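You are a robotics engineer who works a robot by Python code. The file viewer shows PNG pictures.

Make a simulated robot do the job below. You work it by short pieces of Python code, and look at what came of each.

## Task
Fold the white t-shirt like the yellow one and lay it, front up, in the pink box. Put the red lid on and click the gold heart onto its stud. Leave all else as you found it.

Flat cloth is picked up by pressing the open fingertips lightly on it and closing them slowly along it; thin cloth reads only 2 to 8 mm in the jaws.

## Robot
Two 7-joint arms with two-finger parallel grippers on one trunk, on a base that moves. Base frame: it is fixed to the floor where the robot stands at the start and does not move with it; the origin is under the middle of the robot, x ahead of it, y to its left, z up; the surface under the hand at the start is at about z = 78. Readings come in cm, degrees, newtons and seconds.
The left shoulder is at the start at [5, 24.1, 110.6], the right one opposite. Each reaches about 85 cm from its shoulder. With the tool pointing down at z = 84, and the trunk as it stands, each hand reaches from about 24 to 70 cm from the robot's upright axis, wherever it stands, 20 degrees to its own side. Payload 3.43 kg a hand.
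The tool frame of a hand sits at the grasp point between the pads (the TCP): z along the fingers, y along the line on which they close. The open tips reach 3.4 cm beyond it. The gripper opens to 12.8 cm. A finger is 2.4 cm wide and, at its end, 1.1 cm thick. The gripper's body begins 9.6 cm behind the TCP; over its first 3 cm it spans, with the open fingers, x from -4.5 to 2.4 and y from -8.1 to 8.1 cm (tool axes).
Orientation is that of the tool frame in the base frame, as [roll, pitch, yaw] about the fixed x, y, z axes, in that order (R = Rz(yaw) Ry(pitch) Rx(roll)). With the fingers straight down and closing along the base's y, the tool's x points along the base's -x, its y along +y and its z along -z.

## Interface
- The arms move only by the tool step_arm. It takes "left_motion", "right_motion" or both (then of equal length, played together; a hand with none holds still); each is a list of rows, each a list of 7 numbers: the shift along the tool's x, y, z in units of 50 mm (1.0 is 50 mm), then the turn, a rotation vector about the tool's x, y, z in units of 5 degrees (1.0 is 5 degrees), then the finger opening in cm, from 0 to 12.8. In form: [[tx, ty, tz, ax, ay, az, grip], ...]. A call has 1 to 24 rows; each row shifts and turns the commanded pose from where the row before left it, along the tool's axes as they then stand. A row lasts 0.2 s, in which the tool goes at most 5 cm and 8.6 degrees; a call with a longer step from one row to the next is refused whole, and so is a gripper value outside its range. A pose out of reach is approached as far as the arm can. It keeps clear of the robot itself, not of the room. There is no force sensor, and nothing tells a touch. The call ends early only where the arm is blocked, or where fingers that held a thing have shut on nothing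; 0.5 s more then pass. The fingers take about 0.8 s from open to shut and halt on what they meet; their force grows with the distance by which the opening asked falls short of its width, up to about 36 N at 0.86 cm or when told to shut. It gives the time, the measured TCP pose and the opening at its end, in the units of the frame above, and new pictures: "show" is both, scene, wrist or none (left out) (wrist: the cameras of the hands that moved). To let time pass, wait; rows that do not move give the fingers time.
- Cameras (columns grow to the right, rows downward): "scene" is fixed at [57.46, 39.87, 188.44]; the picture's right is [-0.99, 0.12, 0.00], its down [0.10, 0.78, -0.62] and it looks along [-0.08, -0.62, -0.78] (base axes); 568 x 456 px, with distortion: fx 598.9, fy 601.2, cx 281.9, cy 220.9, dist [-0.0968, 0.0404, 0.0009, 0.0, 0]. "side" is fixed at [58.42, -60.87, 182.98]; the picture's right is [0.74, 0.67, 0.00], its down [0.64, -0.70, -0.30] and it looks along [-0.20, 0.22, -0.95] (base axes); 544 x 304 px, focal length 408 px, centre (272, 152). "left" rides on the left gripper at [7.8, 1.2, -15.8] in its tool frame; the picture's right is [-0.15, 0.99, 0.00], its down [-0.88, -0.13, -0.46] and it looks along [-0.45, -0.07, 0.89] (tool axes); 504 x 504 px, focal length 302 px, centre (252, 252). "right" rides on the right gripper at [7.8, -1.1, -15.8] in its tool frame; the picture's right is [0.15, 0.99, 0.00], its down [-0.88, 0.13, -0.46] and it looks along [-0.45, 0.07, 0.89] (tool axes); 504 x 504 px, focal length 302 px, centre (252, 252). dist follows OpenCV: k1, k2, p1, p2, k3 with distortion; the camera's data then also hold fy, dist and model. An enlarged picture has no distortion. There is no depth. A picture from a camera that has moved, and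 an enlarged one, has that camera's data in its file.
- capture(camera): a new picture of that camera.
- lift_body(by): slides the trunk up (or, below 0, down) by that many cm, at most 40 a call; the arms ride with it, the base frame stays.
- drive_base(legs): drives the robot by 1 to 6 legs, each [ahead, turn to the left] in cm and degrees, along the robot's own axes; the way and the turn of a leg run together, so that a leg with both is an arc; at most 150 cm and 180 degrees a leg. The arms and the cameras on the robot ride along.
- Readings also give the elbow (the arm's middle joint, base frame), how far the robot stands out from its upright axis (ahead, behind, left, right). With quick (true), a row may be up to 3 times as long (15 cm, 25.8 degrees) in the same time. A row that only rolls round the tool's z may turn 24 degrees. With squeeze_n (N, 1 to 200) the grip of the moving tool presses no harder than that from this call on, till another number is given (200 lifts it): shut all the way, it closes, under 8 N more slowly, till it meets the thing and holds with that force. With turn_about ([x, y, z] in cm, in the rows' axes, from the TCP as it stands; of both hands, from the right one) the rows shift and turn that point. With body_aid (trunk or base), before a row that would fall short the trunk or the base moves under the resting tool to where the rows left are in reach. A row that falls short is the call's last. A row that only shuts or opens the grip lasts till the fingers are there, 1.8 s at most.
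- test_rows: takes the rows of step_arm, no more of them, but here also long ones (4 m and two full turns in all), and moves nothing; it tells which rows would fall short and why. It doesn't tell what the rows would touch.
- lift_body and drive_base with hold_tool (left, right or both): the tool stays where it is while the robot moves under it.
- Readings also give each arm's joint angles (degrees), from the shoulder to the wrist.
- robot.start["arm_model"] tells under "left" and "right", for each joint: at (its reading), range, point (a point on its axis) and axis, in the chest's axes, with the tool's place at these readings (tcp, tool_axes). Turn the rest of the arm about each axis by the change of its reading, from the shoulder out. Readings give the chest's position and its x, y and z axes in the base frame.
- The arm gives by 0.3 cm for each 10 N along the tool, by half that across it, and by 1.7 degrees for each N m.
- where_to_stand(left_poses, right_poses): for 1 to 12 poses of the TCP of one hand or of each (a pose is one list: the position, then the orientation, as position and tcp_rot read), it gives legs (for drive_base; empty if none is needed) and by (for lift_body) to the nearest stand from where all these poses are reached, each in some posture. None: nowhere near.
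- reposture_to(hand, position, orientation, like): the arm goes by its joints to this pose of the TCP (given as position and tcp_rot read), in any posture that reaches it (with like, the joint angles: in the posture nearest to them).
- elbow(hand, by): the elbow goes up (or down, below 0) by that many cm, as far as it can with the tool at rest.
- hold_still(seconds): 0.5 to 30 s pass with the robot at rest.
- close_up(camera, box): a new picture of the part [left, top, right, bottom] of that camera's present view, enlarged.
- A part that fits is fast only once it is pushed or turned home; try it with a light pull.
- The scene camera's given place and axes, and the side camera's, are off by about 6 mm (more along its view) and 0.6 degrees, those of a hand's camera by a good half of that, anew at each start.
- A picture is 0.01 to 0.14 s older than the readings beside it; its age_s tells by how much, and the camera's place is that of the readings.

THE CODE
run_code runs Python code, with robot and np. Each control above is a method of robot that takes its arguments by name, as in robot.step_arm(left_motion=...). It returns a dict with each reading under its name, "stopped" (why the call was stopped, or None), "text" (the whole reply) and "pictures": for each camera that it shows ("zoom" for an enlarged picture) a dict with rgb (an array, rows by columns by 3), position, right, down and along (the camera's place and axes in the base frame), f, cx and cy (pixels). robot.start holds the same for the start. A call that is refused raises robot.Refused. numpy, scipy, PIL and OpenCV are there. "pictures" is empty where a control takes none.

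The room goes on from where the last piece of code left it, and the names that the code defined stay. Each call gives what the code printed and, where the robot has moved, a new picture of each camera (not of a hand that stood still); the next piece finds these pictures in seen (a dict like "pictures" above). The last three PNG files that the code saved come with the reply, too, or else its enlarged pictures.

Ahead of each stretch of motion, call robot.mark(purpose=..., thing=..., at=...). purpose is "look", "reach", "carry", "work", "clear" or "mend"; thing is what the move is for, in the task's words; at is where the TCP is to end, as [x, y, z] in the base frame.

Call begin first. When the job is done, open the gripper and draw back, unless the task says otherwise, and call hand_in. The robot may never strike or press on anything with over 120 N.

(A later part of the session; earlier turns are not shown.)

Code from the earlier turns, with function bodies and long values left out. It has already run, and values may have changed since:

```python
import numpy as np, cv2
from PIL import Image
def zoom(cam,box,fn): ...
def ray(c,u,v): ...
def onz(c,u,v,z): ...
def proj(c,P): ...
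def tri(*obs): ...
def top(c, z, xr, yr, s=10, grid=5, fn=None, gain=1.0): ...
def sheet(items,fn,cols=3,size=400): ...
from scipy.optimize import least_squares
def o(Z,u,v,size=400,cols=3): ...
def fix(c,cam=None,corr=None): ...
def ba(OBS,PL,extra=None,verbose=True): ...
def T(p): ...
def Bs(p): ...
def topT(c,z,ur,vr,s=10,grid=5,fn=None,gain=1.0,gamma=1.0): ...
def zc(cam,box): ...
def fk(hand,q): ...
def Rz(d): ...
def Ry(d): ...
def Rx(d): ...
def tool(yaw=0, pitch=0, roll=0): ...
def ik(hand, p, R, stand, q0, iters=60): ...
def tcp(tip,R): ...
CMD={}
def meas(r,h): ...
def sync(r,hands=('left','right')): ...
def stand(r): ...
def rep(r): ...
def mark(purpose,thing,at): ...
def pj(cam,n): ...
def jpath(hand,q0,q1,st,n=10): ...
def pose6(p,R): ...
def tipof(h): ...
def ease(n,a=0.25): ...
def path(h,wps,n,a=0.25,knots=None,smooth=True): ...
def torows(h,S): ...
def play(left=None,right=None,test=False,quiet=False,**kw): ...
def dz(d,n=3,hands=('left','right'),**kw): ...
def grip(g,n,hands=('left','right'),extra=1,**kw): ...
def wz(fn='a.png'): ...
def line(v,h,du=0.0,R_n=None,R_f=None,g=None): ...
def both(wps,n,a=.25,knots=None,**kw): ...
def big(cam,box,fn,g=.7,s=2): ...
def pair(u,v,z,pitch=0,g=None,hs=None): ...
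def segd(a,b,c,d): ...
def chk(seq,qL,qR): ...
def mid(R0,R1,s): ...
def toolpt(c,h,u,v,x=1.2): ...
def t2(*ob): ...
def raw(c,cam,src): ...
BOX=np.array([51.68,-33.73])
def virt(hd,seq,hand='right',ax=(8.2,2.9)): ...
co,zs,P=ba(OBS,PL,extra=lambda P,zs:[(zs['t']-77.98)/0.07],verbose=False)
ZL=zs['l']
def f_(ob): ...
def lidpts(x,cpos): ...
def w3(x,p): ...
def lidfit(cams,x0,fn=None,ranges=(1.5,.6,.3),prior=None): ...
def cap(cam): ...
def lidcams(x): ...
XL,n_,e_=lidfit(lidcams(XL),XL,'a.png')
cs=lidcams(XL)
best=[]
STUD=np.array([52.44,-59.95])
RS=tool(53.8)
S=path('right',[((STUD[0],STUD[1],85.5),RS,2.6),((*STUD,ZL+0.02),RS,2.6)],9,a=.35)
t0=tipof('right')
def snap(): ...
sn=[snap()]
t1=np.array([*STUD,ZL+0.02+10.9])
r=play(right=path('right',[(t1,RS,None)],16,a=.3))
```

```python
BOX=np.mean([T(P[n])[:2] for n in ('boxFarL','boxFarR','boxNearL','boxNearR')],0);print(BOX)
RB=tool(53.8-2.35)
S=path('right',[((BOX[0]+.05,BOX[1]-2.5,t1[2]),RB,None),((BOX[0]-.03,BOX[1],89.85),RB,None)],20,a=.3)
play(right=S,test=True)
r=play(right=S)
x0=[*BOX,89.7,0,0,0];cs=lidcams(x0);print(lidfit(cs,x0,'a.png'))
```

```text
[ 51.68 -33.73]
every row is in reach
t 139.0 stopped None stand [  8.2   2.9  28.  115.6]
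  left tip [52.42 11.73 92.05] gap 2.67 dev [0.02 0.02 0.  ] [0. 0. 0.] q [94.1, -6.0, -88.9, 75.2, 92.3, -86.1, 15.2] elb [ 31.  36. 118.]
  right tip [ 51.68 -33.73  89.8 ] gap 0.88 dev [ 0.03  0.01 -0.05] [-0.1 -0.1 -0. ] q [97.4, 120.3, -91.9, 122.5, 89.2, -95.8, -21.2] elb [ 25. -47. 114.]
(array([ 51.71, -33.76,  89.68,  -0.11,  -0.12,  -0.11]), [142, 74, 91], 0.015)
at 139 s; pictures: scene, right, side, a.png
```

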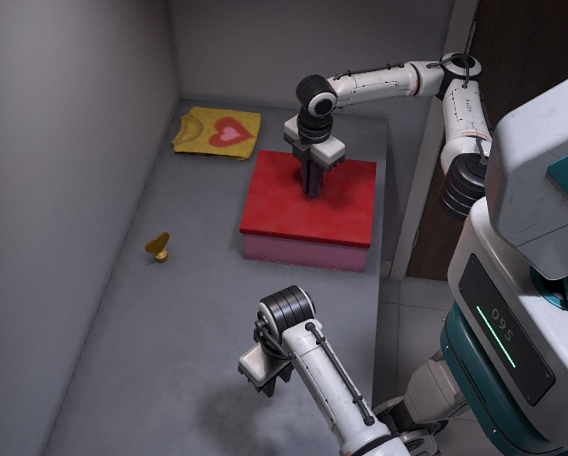

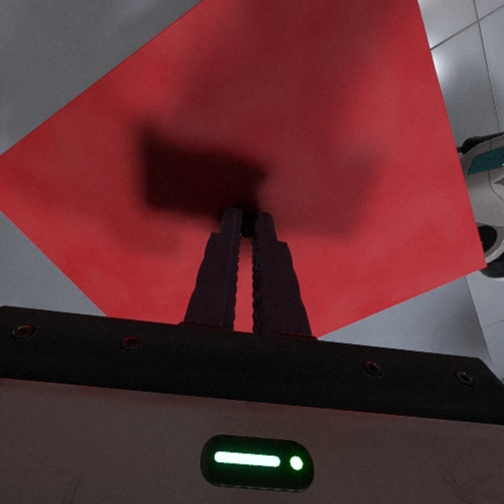

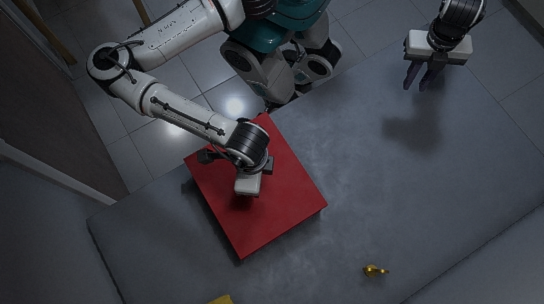

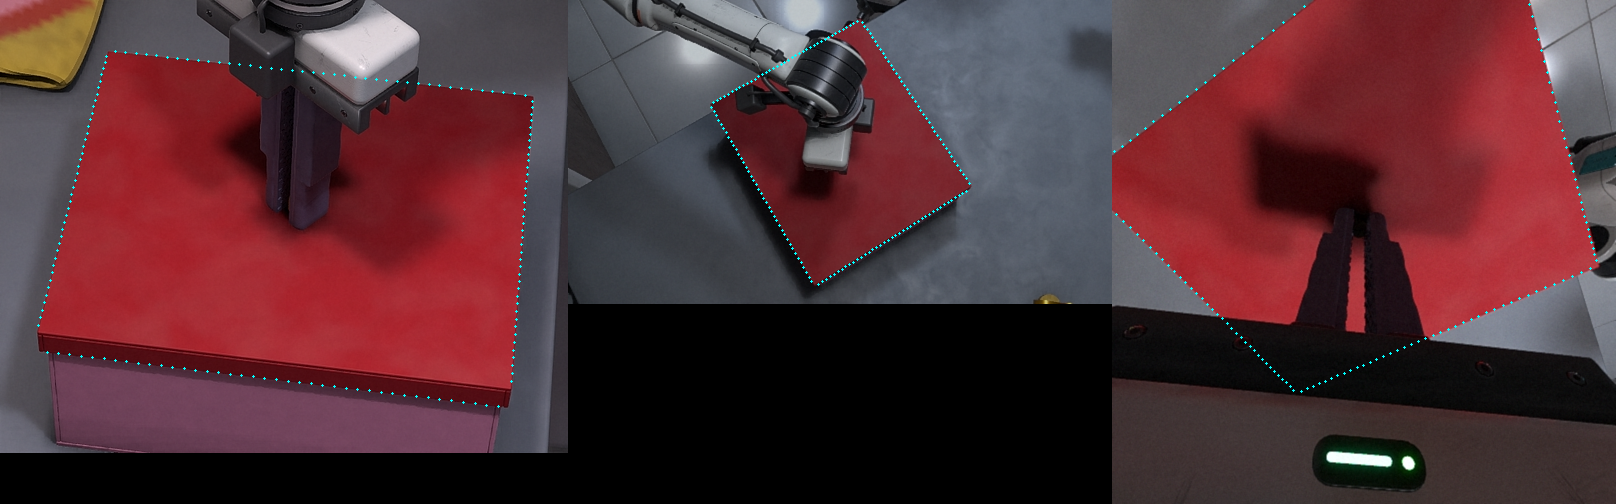

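```python
mark('work','red lid, press home',tcp((*BOX,87.8),RB))
t0=tipof('right')
r=play(right=path('right',[(t0+[-.02,.02,-1.05],None,None)],5,a=.2))
dv=meas(r,'right')[0][2]-CMD['right'][0][2]
if dv<0.1:
    r=play(right=path('right',[(t0+[-.02,.02,-2.2],None,None)],5,a=.2))
x0=[*BOX,meas(r,'right')[0][2]-3.5,0,0,0];cs=lidcams(x0);print(lidfit(cs,x0,'a.png'))
big('scene',[230,210,390,290],'b.png')
```

```text
t 140.1 stopped None stand [  8.3   2.9  28.  115.6]
  left tip [52.41 11.73 92.04] gap 2.67 dev [ 0.01  0.01 -0.01] [0. 0. 0.] q [94.1, -6.0, -88.9, 75.2, 92.3, -86.1, 15.2] elb [ 31.  36. 118.]
  right tip [ 51.63 -33.76  88.78] gap 0.88 dev [-0.01 -0.05 -0.02] [-0.1 -0.1 -0. ] q [96.8, 120.5, -93.6, 122.6, 88.2, -93.7, -21.3] elb [ 25. -47. 114.]
t 141.3 stopped None stand [  8.2   2.9  28.  115.7]
  left tip [52.39 11.76 92.07] gap 2.67 dev [-0.02  0.04  0.02] [0. 0. 0.] q [94.1, -6.0, -88.9, 75.2, 92.3, -86.1, 15.2] elb [ 31.  36. 118.]
  right tip [ 51.64 -33.73  87.79] gap 0.88 dev [ 0.01 -0.02  0.14] [-0.1 -0.1 -0. ] q [96.1, 120.5, -95.3, 122.5, 87.4, -91.6, -21.4] elb [ 25. -47. 114.]
(array([ 51.67, -33.73,  87.66,  -0.02,  -0.12,  -0.06]), [142, 76, 88], 0.012)
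at 142 s; pictures: scene, right, side, a.png, b.png
```

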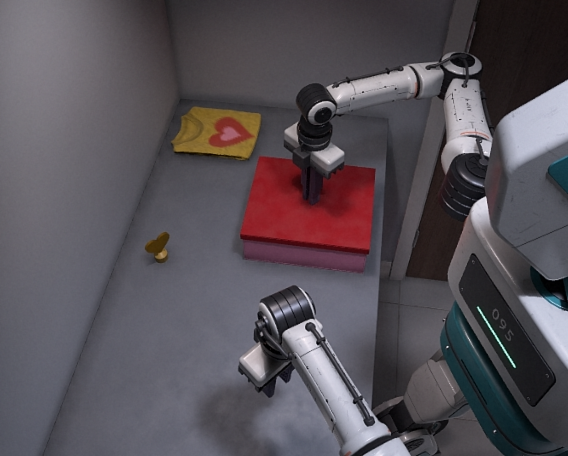

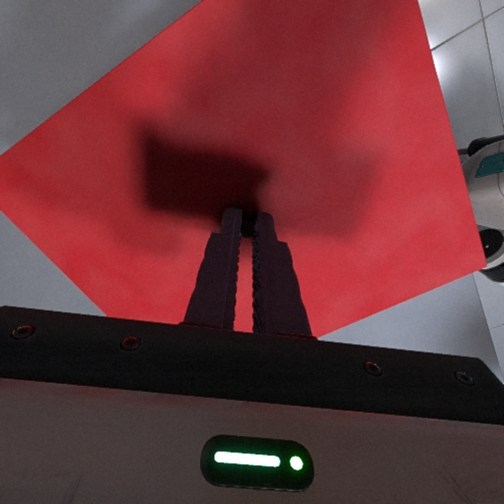

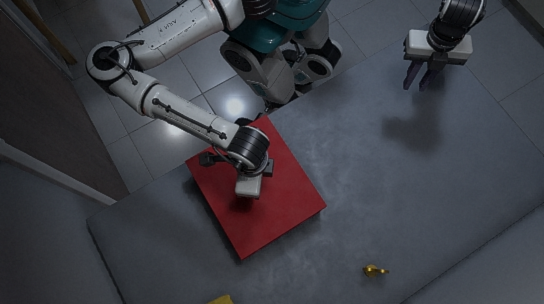

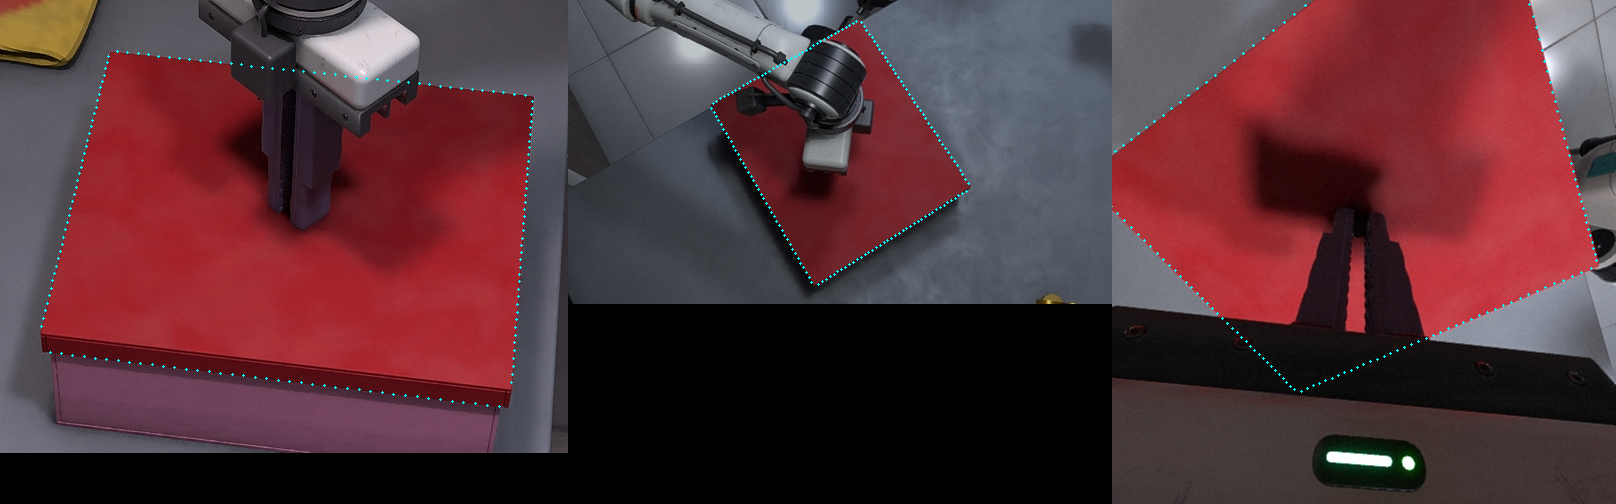

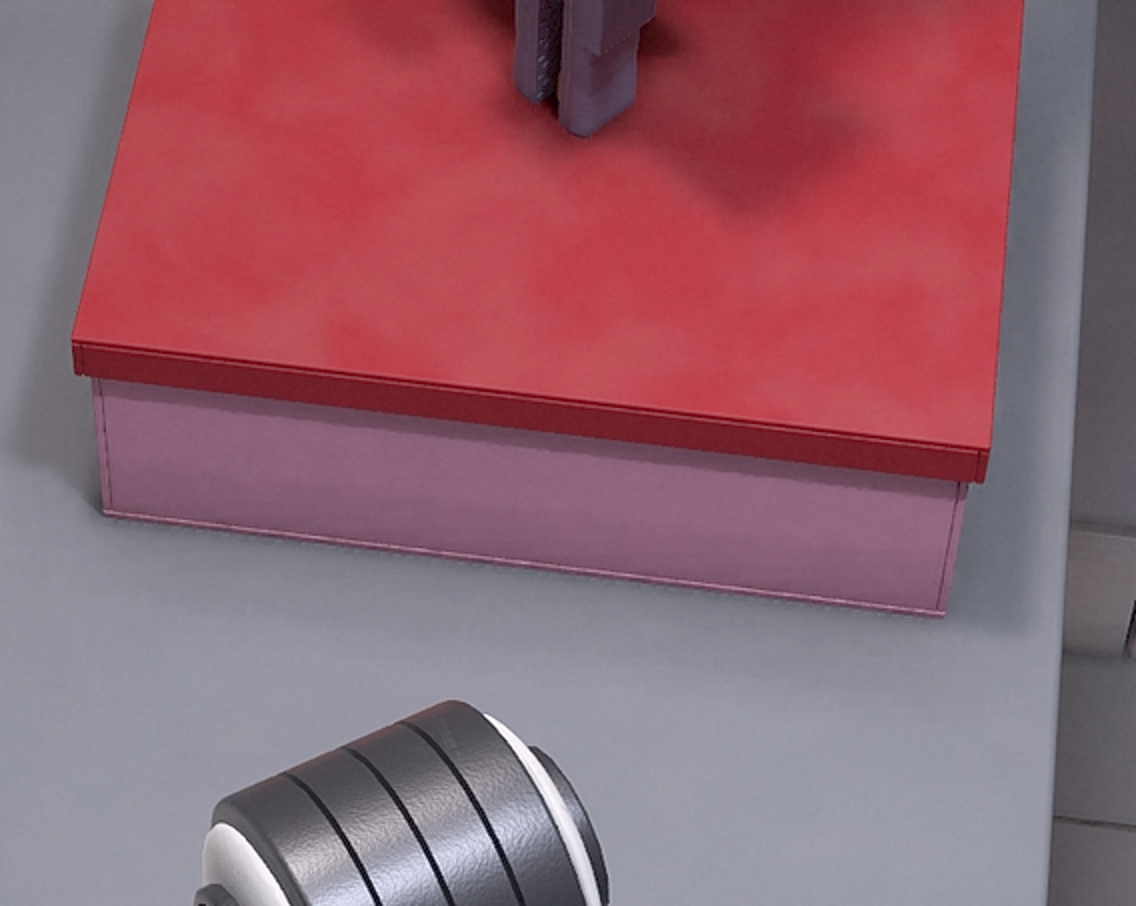

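```python
HP=np.array([83.68,-20.09]);RH=tool(51.5)
t0=tipof('right')
mark('clear','red lid',tcp(t0+[0,0,3],RH))
S0_=[(t0+[0,0,.15],RB,2.0),(t0+[0,0,.3],RB,3.4)]
r=play(right=S0_,quiet=True)
S=path('right',[((t0[0]+.3,t0[1]+.1,90.3),RH,3.6),((60,-30,92.3),RH,3.6),((80,-21.7,90),RH,3.6),((*HP,86.2),RH,3.6),((*HP,80.6),RH,3.6)],22,a=.12,knots=[3,6.5,13,16.5,22])
play(right=S,test=True)
```

```text
every row is in reach
at 143 s; pictures: scene, right, side
```

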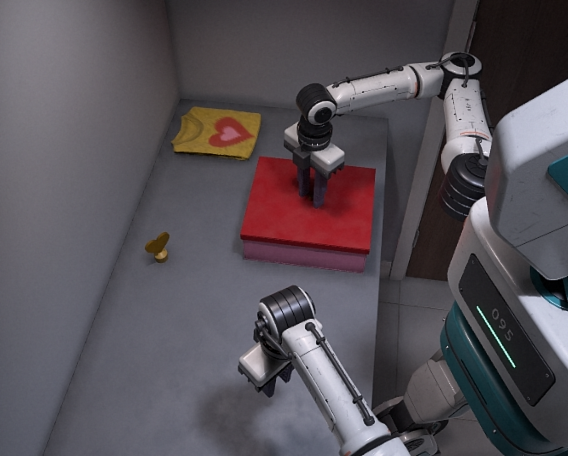

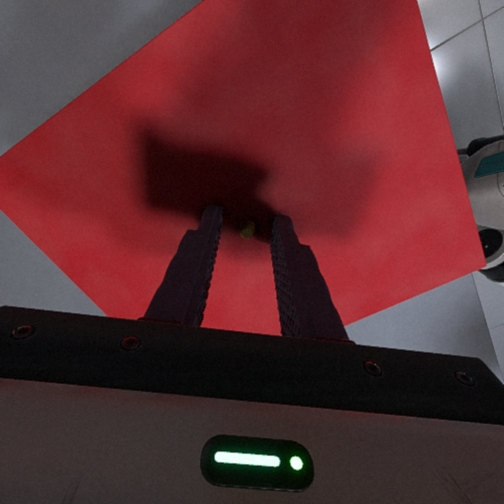

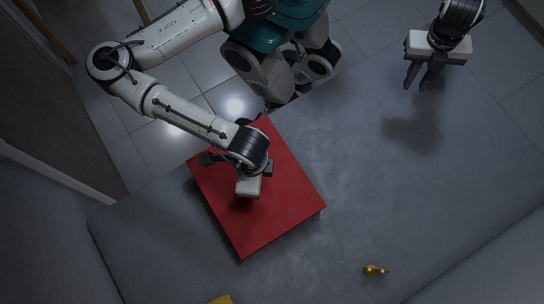

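```python
zst=zc('right',[218,200,278,260])
mark('reach','gold heart',tcp((*HP,80.6),RH))
S=path('right',[((t0[0]+.3,t0[1]+.1,90.3),RH,3.6),((60,-30,92.3),RH,3.6),((80,-21.7,90.3),RH,3.6),((*HP,86.4),RH,3.6)],18,a=.15,knots=[3,6.5,13,17])
r=play(right=S)
zh=big('right',[190,150,310,270],'a.png')
print(proj(zh,Bs([*HP,84.4]))*2,proj(zh,Bs([*HP,79.5]))*2)
G8=sheet([('side',(257,177),20),('scene',(311,197),25)],'b.png',cols=2,size=500)
print([proj(fix(z),Bs([*BOX,89.1])) for z in G8])
```

```text
t 146.6 stopped None stand [  8.2   2.9  28.  115.7]
  left tip [52.41 11.74 92.05] gap 2.67 dev [0.   0.02 0.  ] [0. 0. 0.] q [94.1, -6.0, -88.9, 75.2, 92.2, -86.1, 15.2] elb [ 31.  36. 118.]
  right tip [ 83.68 -20.08  86.34] gap 3.7 dev [-0.    0.01 -0.06] [ 0.  -0.1 -0.1] q [87.9, 47.2, -91.8, 31.3, 92.1, -86.9, -39.4] elb [ 54. -24. 115.]
[486.18 554.88] [490.49 394.29]
[array([217.05, 312.15]), array([251.07, 233.37])]
at 147 s; pictures: scene, right, side, a.png, b.png
```

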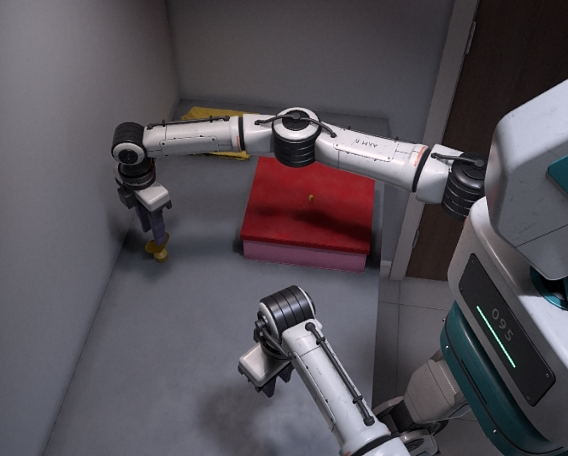

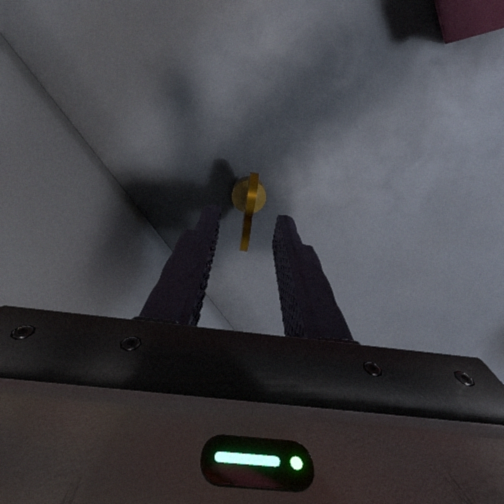

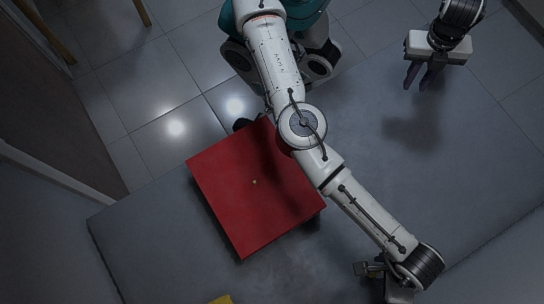

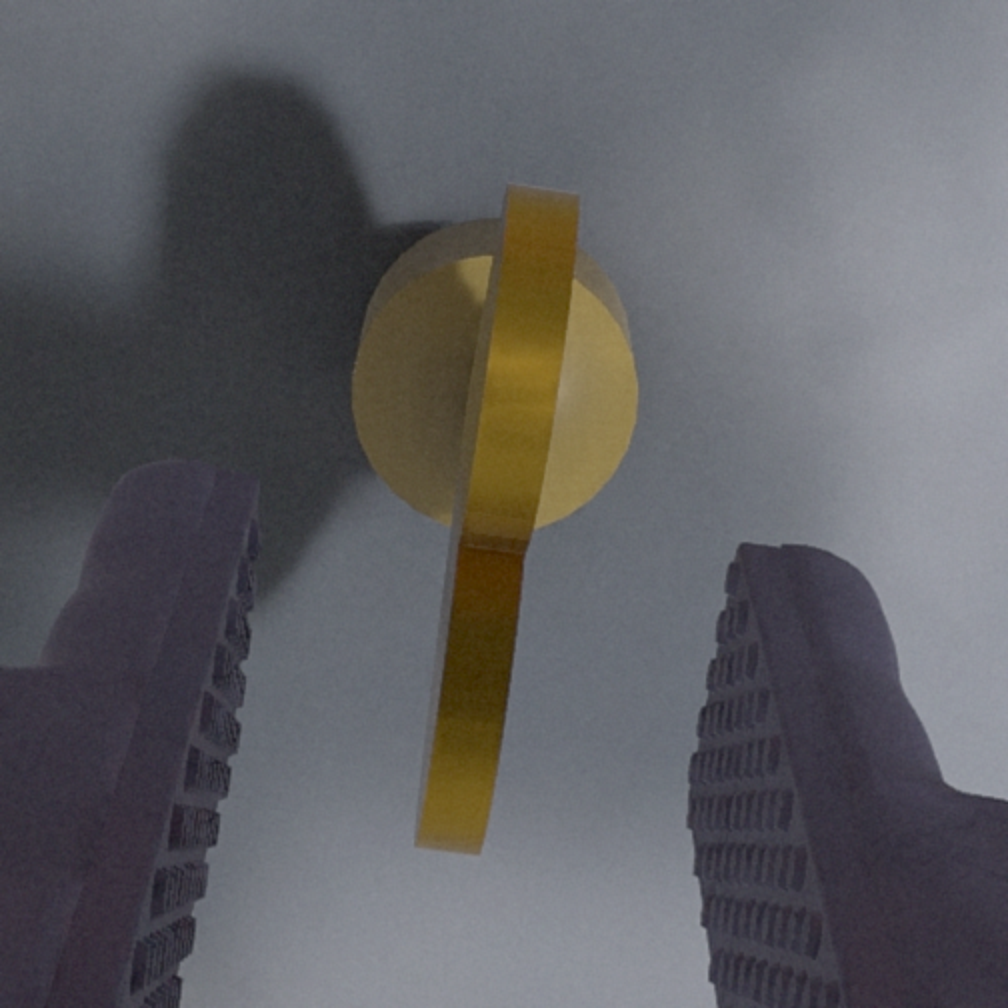

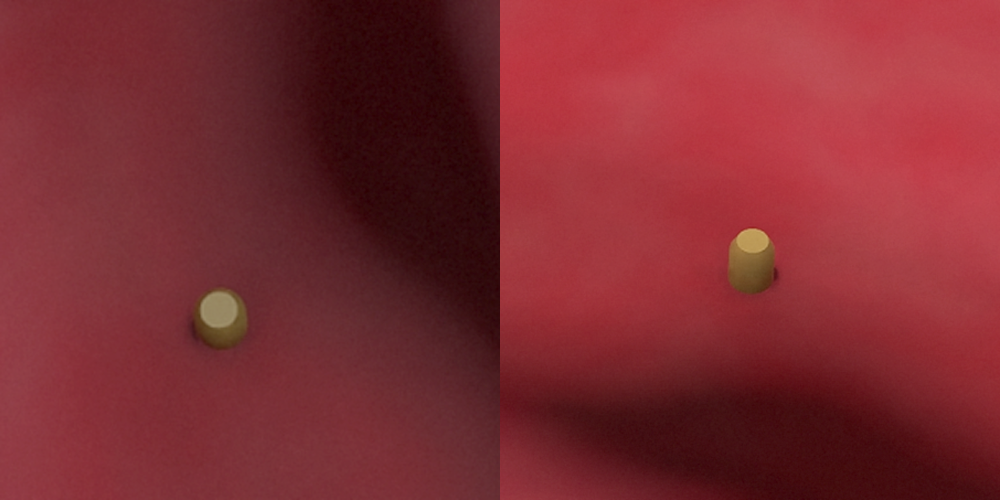

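```python
ST,e=tri((fix(G8[0]),218.5,309),(fix(G8[1]),253,240));ST=T(ST);print('stud',ST,e)
hc=T(onz(zh,495/2,394/2,79.5));print('heart base',hc)
HP=(HP+hc[:2])/2
S=path('right',[((*HP,80.6),RH,2.6)],7,a=.35)
r=play(right=S)
t0=tipof('right')
r=play(right=[(t0,RH,1.2),(t0,RH,0)])
zg=big('right',[190,150,310,270],'a.png')
big('scene',[125,205,195,275],'b.png')
```

```text
stud [ 51.62 -33.66  88.98] [0.0, 0.0]
heart base [ 83.64 -20.07  79.5 ]
t 148.2 stopped None stand [  8.2   2.9  28.  115.7]
  left tip [52.41 11.74 92.05] gap 2.67 dev [0.   0.02 0.  ] [0. 0. 0.] q [94.1, -6.0, -88.9, 75.2, 92.2, -86.1, 15.2] elb [ 31.  36. 118.]
  right tip [ 83.67 -20.07  80.52] gap 2.79 dev [ 0.02  0.01 -0.08] [-0. -0.  0.] q [80.8, 44.1, -89.7, 25.6, 92.6, -81.4, -42.2] elb [ 54. -23. 112.]
t 149.2 stopped None stand [  8.2   2.9  28.  115.7]
  left tip [52.41 11.73 92.05] gap 2.67 dev [0.01 0.01 0.  ] [0. 0. 0.] q [94.1, -6.0, -88.9, 75.2, 92.2, -86.1, 15.2] elb [ 31.  36. 118.]
  right tip [ 83.67 -20.06  80.52] gap 0.55 dev [ 0.01  0.02 -0.08] [-0. -0.  0.] q [80.8, 44.1, -89.7, 25.6, 92.6, -81.4, -42.2] elb [ 54. -23. 112.]
at 149 s; pictures: scene, right, side, a.png, b.png
```

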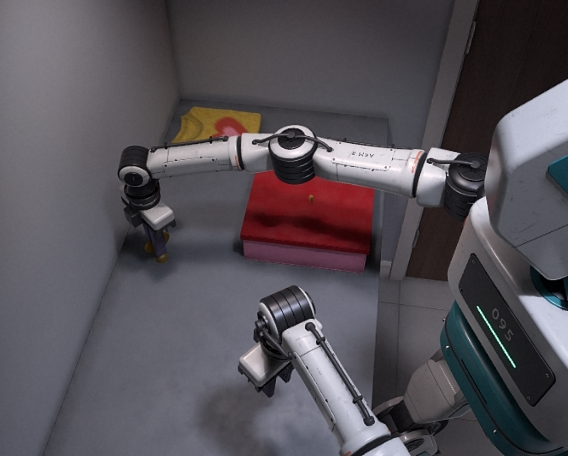

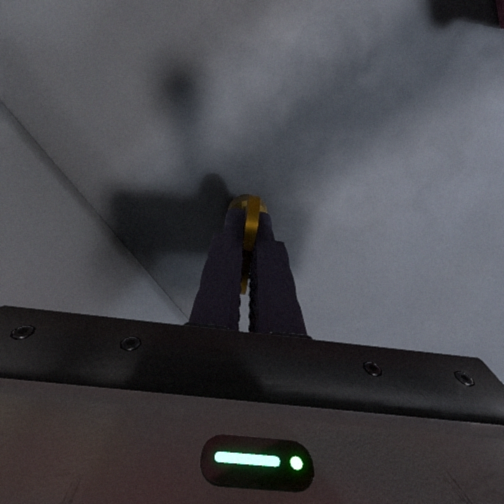

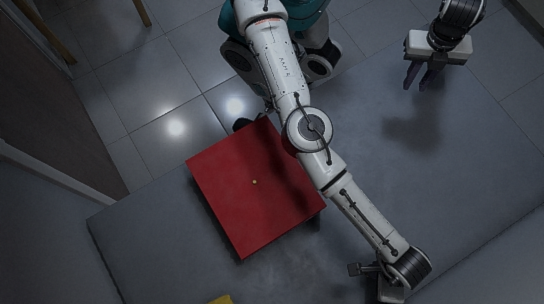

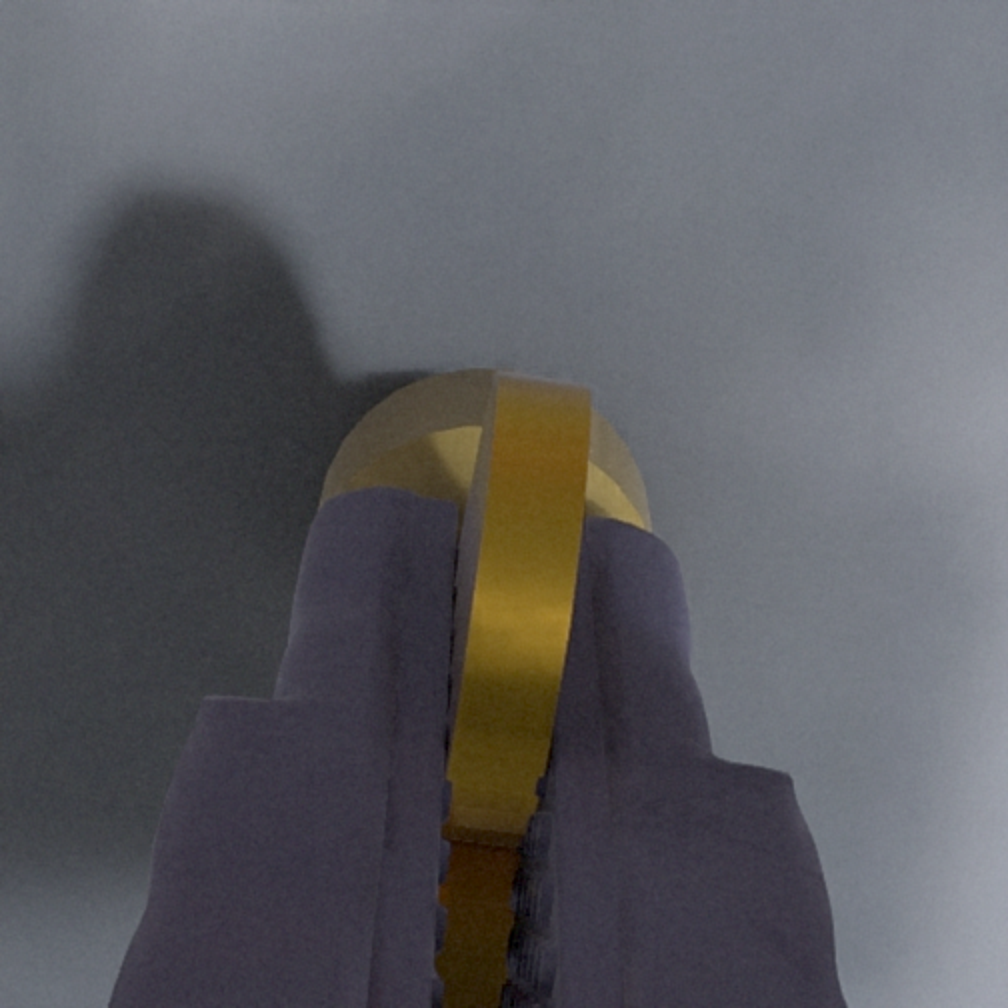

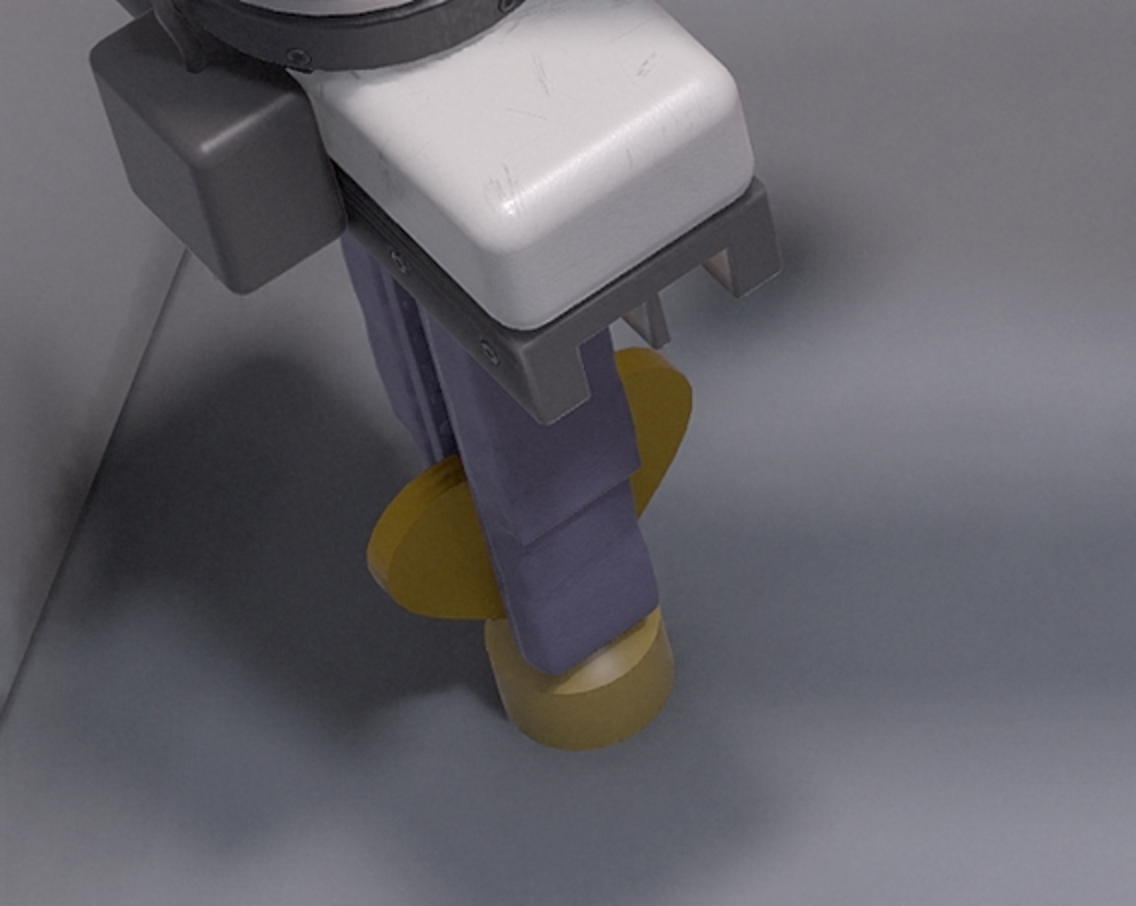

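```python
TG=np.array([51.64,-33.70])
mark('carry','gold heart, to its stud',tcp((*TG,90.3),RH))
S=path('right',[((83,-20.3,84),RH,None),((77,-23,91.3),RH,None),((66,-27.7,94),RH,None),((53,-33.2,93.8),RH,None),((*TG,92.2),RH,None)],24,a=.12,knots=[3,8,13,20,24])
play(right=S,test=True)
r=play(right=S)
zc1=big('right',[200,160,300,260],'a.png',.6);zc2=big('scene',[286,168,336,210],'b.png')
```

```text
every row is in reach
t 154.3 stopped None stand [  8.2   2.9  28.  115.4]
  left tip [52.41 11.73 92.04] gap 2.67 dev [ 0.01  0.01 -0.01] [0. 0. 0.] q [94.3, -6.0, -88.7, 75.2, 92.4, -86.3, 15.1] elb [ 31.  36. 118.]
  right tip [ 51.67 -33.64  92.09] gap 0.55 dev [ 0.03  0.06 -0.11] [-0. -0.  0.] q [95.5, 119.5, -85.8, 122.2, 92.5, -99.1, -20.8] elb [ 25. -47. 114.]
at 154 s; pictures: scene, right, side, a.png, b.png
```

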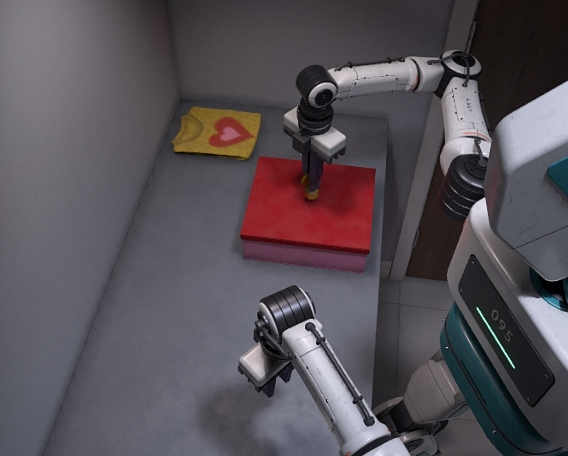

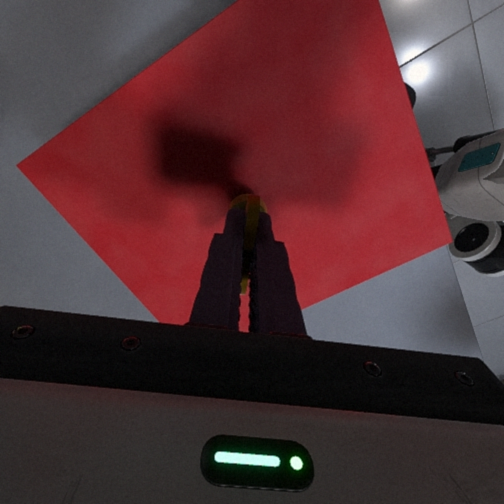

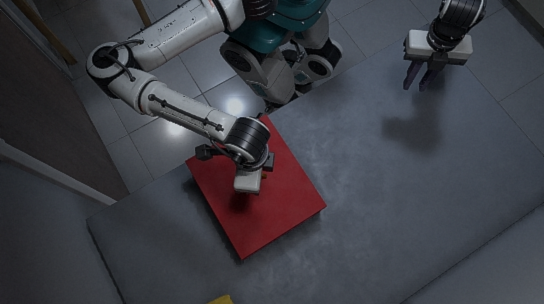

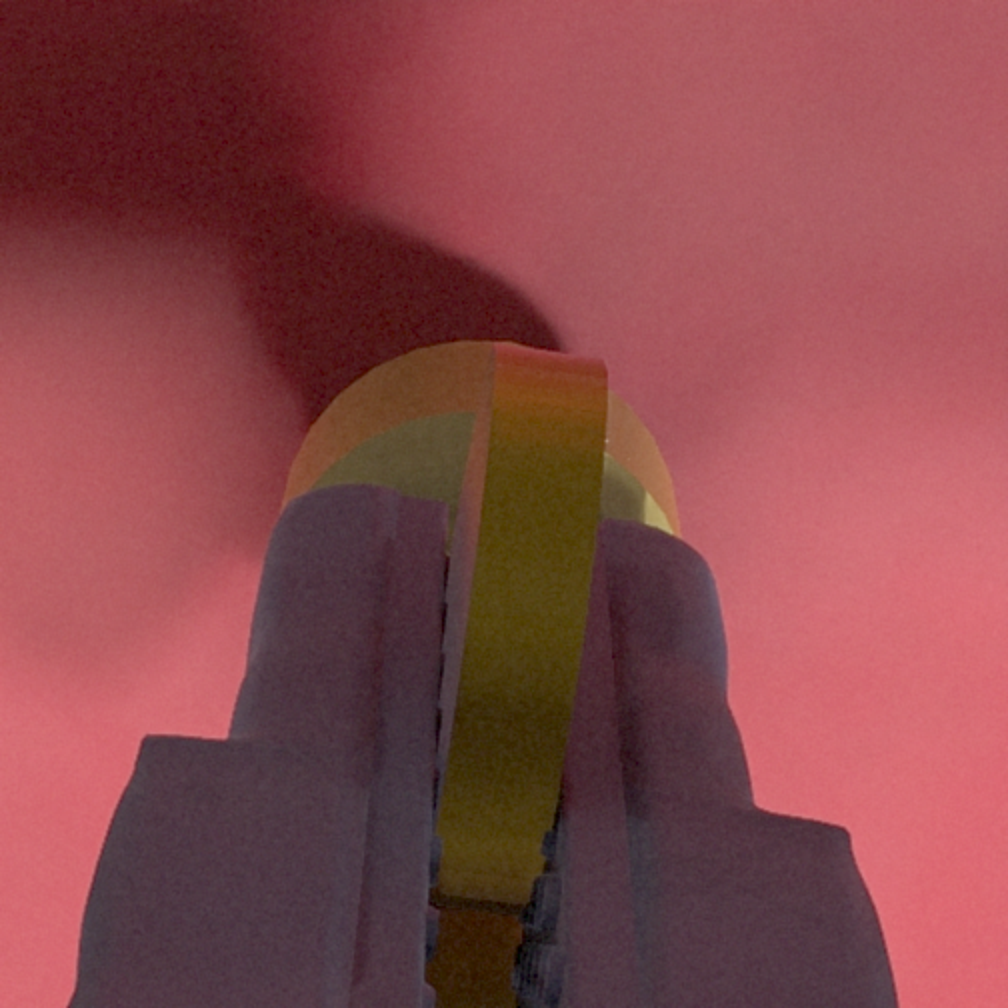

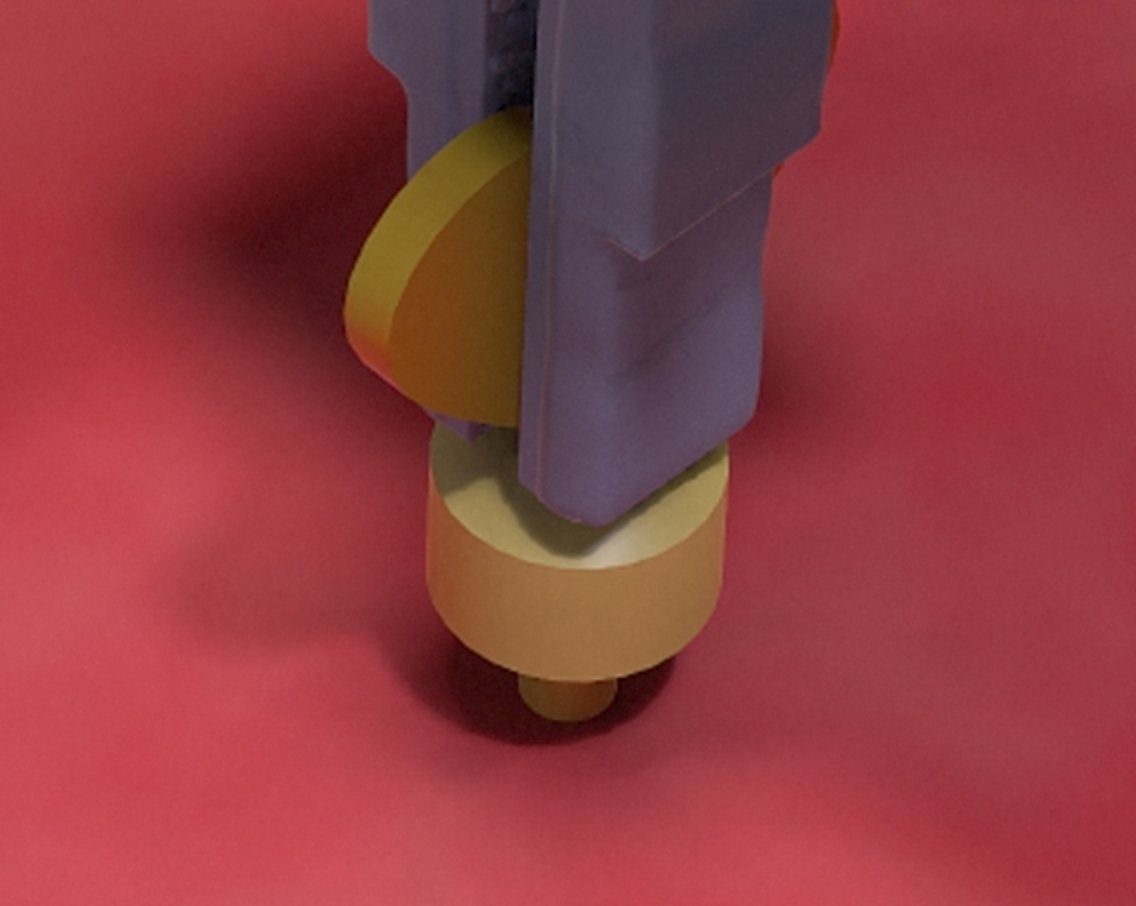

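```python
def circ(c,pts,z,r0,x0):
    Q=np.array([T(onz(c,u/2,v/2,z))[:2] for u,v in pts]);s=least_squares(lambda x:np.linalg.norm(Q-x[:2],axis=1)-x[2],[*x0,r0]);return s.x
print('heart',circ(zc2,[(426,570),(440,616),(490,662),(572,681),(655,668),(706,628),(722,585)],89.55,1.5,TG))
print('stud',circ(zc2,[(519,685),(530,708),(567,722),(603,712),(616,690)],87.72,.5,TG))
print(lidfit(lidcams([*BOX,87.7,0,0,0]),[*BOX,87.7,0,0,0]))
```

```text
heart [ 51.62 -33.6    1.5 ]
stud [ 51.64 -33.65   0.5 ]
(array([ 51.66, -33.71,  87.65,  -0.05,  -0.13,   0.01]), [153, 71, 112], 0.011)
at 154 s; pictures: 316_zoom.png, 317_zoom.png
```

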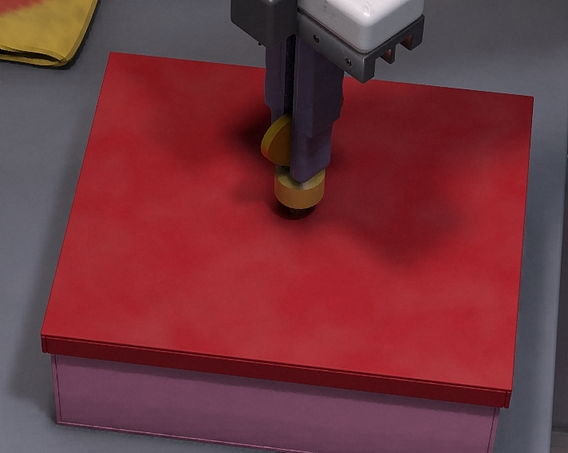

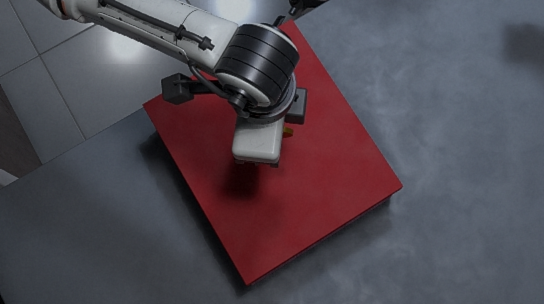

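```python
mark('work','gold heart, click onto its stud',tcp((*TG,90.25),RH))
TG=np.array([51.64,-33.73])
def press(z,n):
    r=play(right=path('right',[((*TG,z),None,None)],n,a=.2),quiet=True);p,R=meas(r,'right');tp=p+3.4*R[:,2]
    print('cmd',z,'tip',tp.round(2),'force~',round((tp[2]-z+.05)/.03),'gap',r['right_finger_gap'],r['stopped']);return r
r=press(90.2,8)
zc1=big('right',[200,160,300,260],'a.png',.6);zc2=big('scene',[286,168,336,210],'b.png')
```

```text
cmd 90.2 tip [ 51.68 -33.63  90.43] force~ 9 gap 0.55 None
at 156 s; pictures: scene, right, side, a.png, b.png
```

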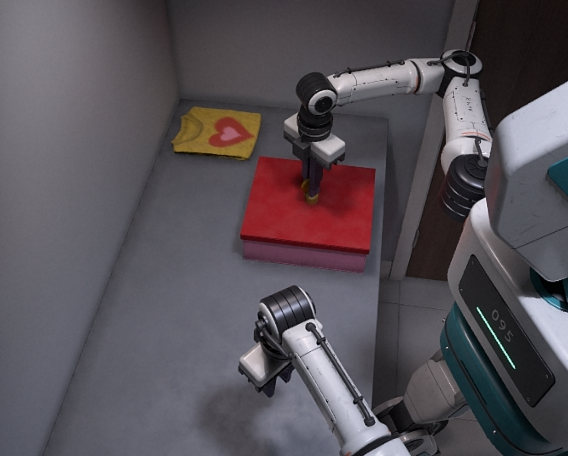

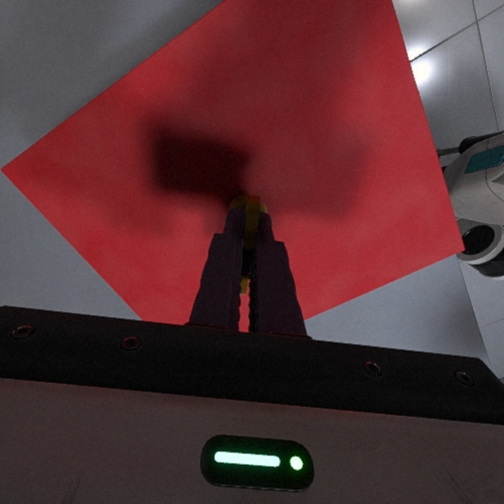

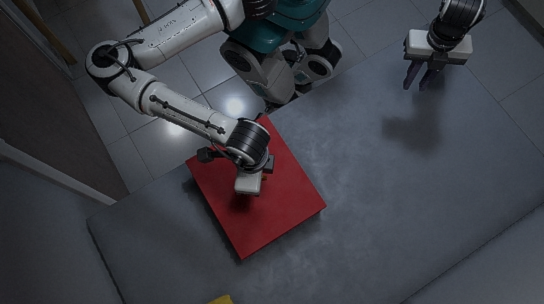

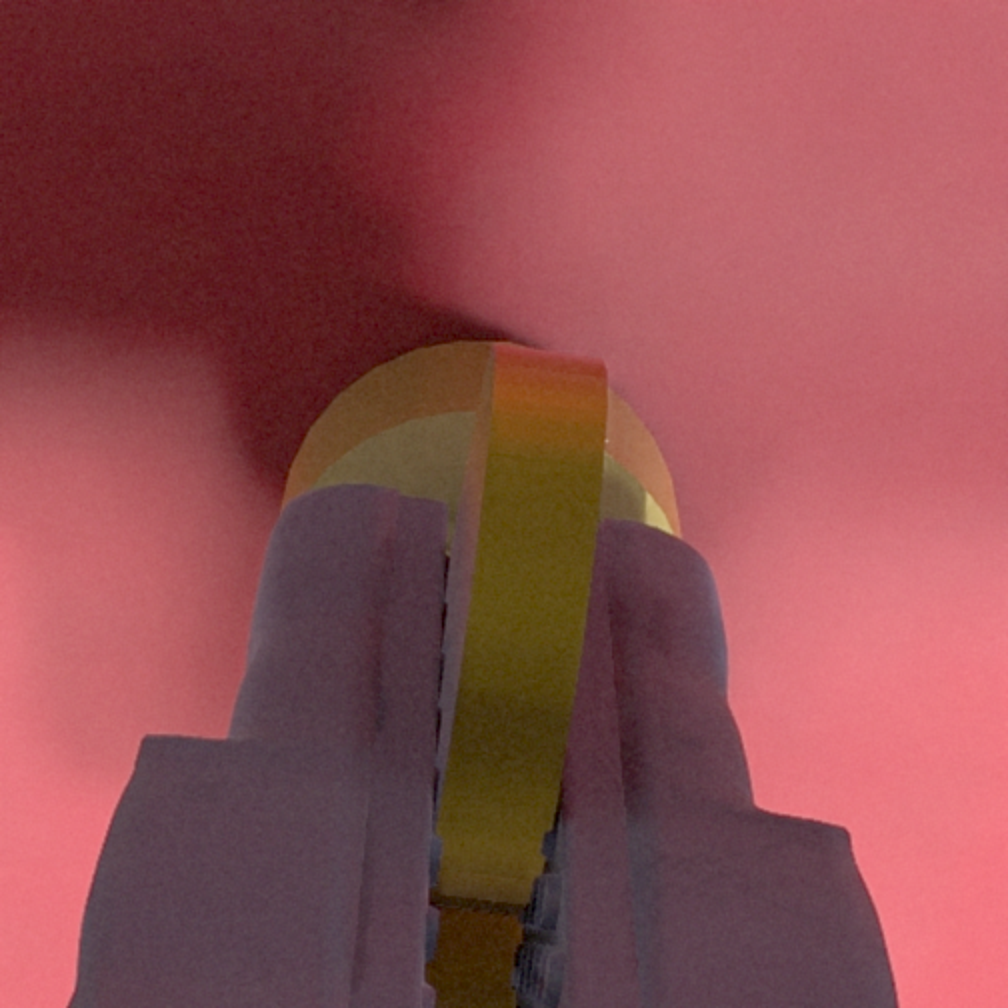

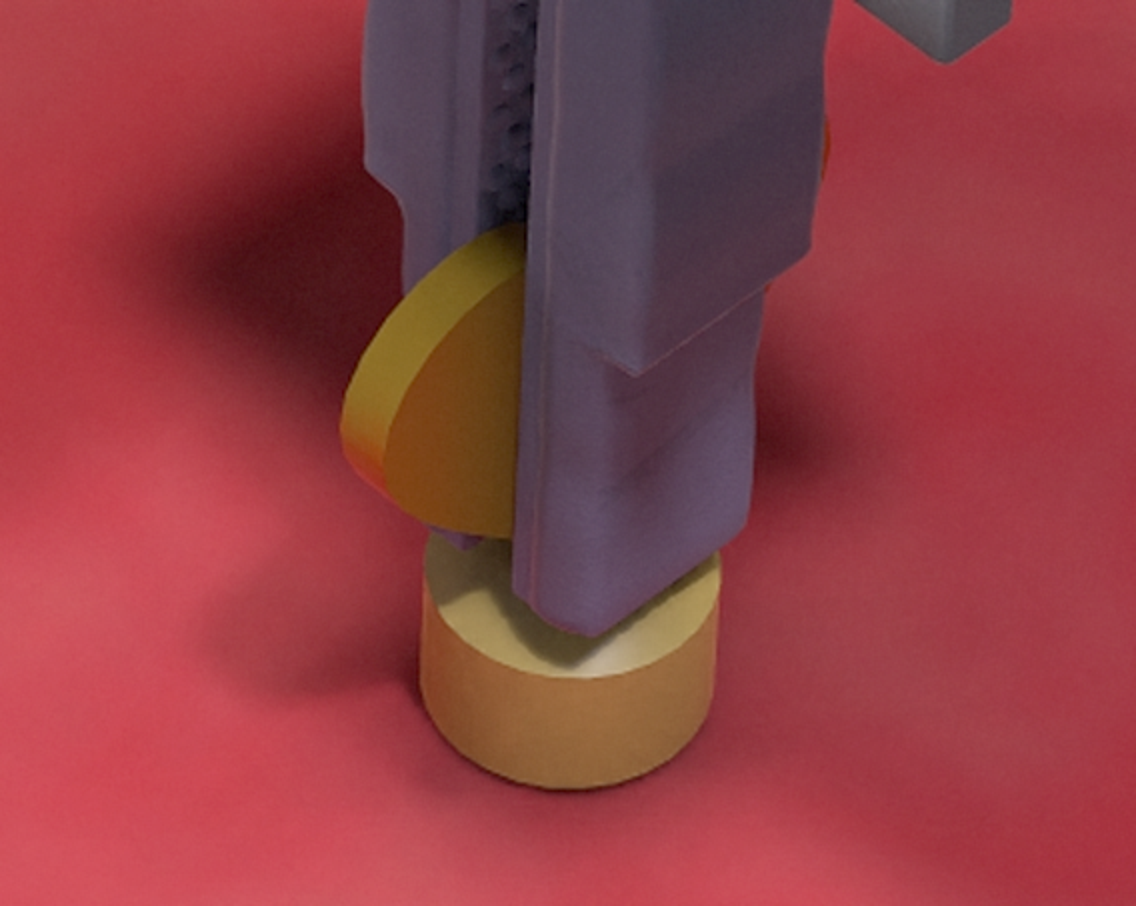

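```python
z0=tipof('right')[2];last=90.43
for z in (89.85,89.5,89.15,88.8):
    r=press(z,2);p,R=meas(r,'right');tz=(p+3.4*R[:,2])[2]
    if tz<90.27 or r['stopped']: break
zc1=big('right',[200,160,300,260],'a.png',.6);zc2=big('scene',[286,168,336,210],'b.png')
print(lidfit(lidcams([*BOX,87.7,0,0,0]),[*BOX,87.7,0,0,0]))
```

```text
cmd 89.85 tip [ 51.7  -33.64  90.4 ] force~ 20 gap 0.55 None
cmd 89.5 tip [ 51.7  -33.63  90.35] force~ 30 gap 0.55 None
cmd 89.15 tip [ 51.71 -33.63  90.33] force~ 41 gap 0.55 None
cmd 88.8 tip [ 51.72 -33.63  90.32] force~ 52 gap 0.55 None
(array([ 51.69, -33.71,  87.66,  -0.05,  -0.2 ,   0.03]), [150, 72, 104], 0.013)
at 158 s; pictures: scene, side, a.png, b.png
```

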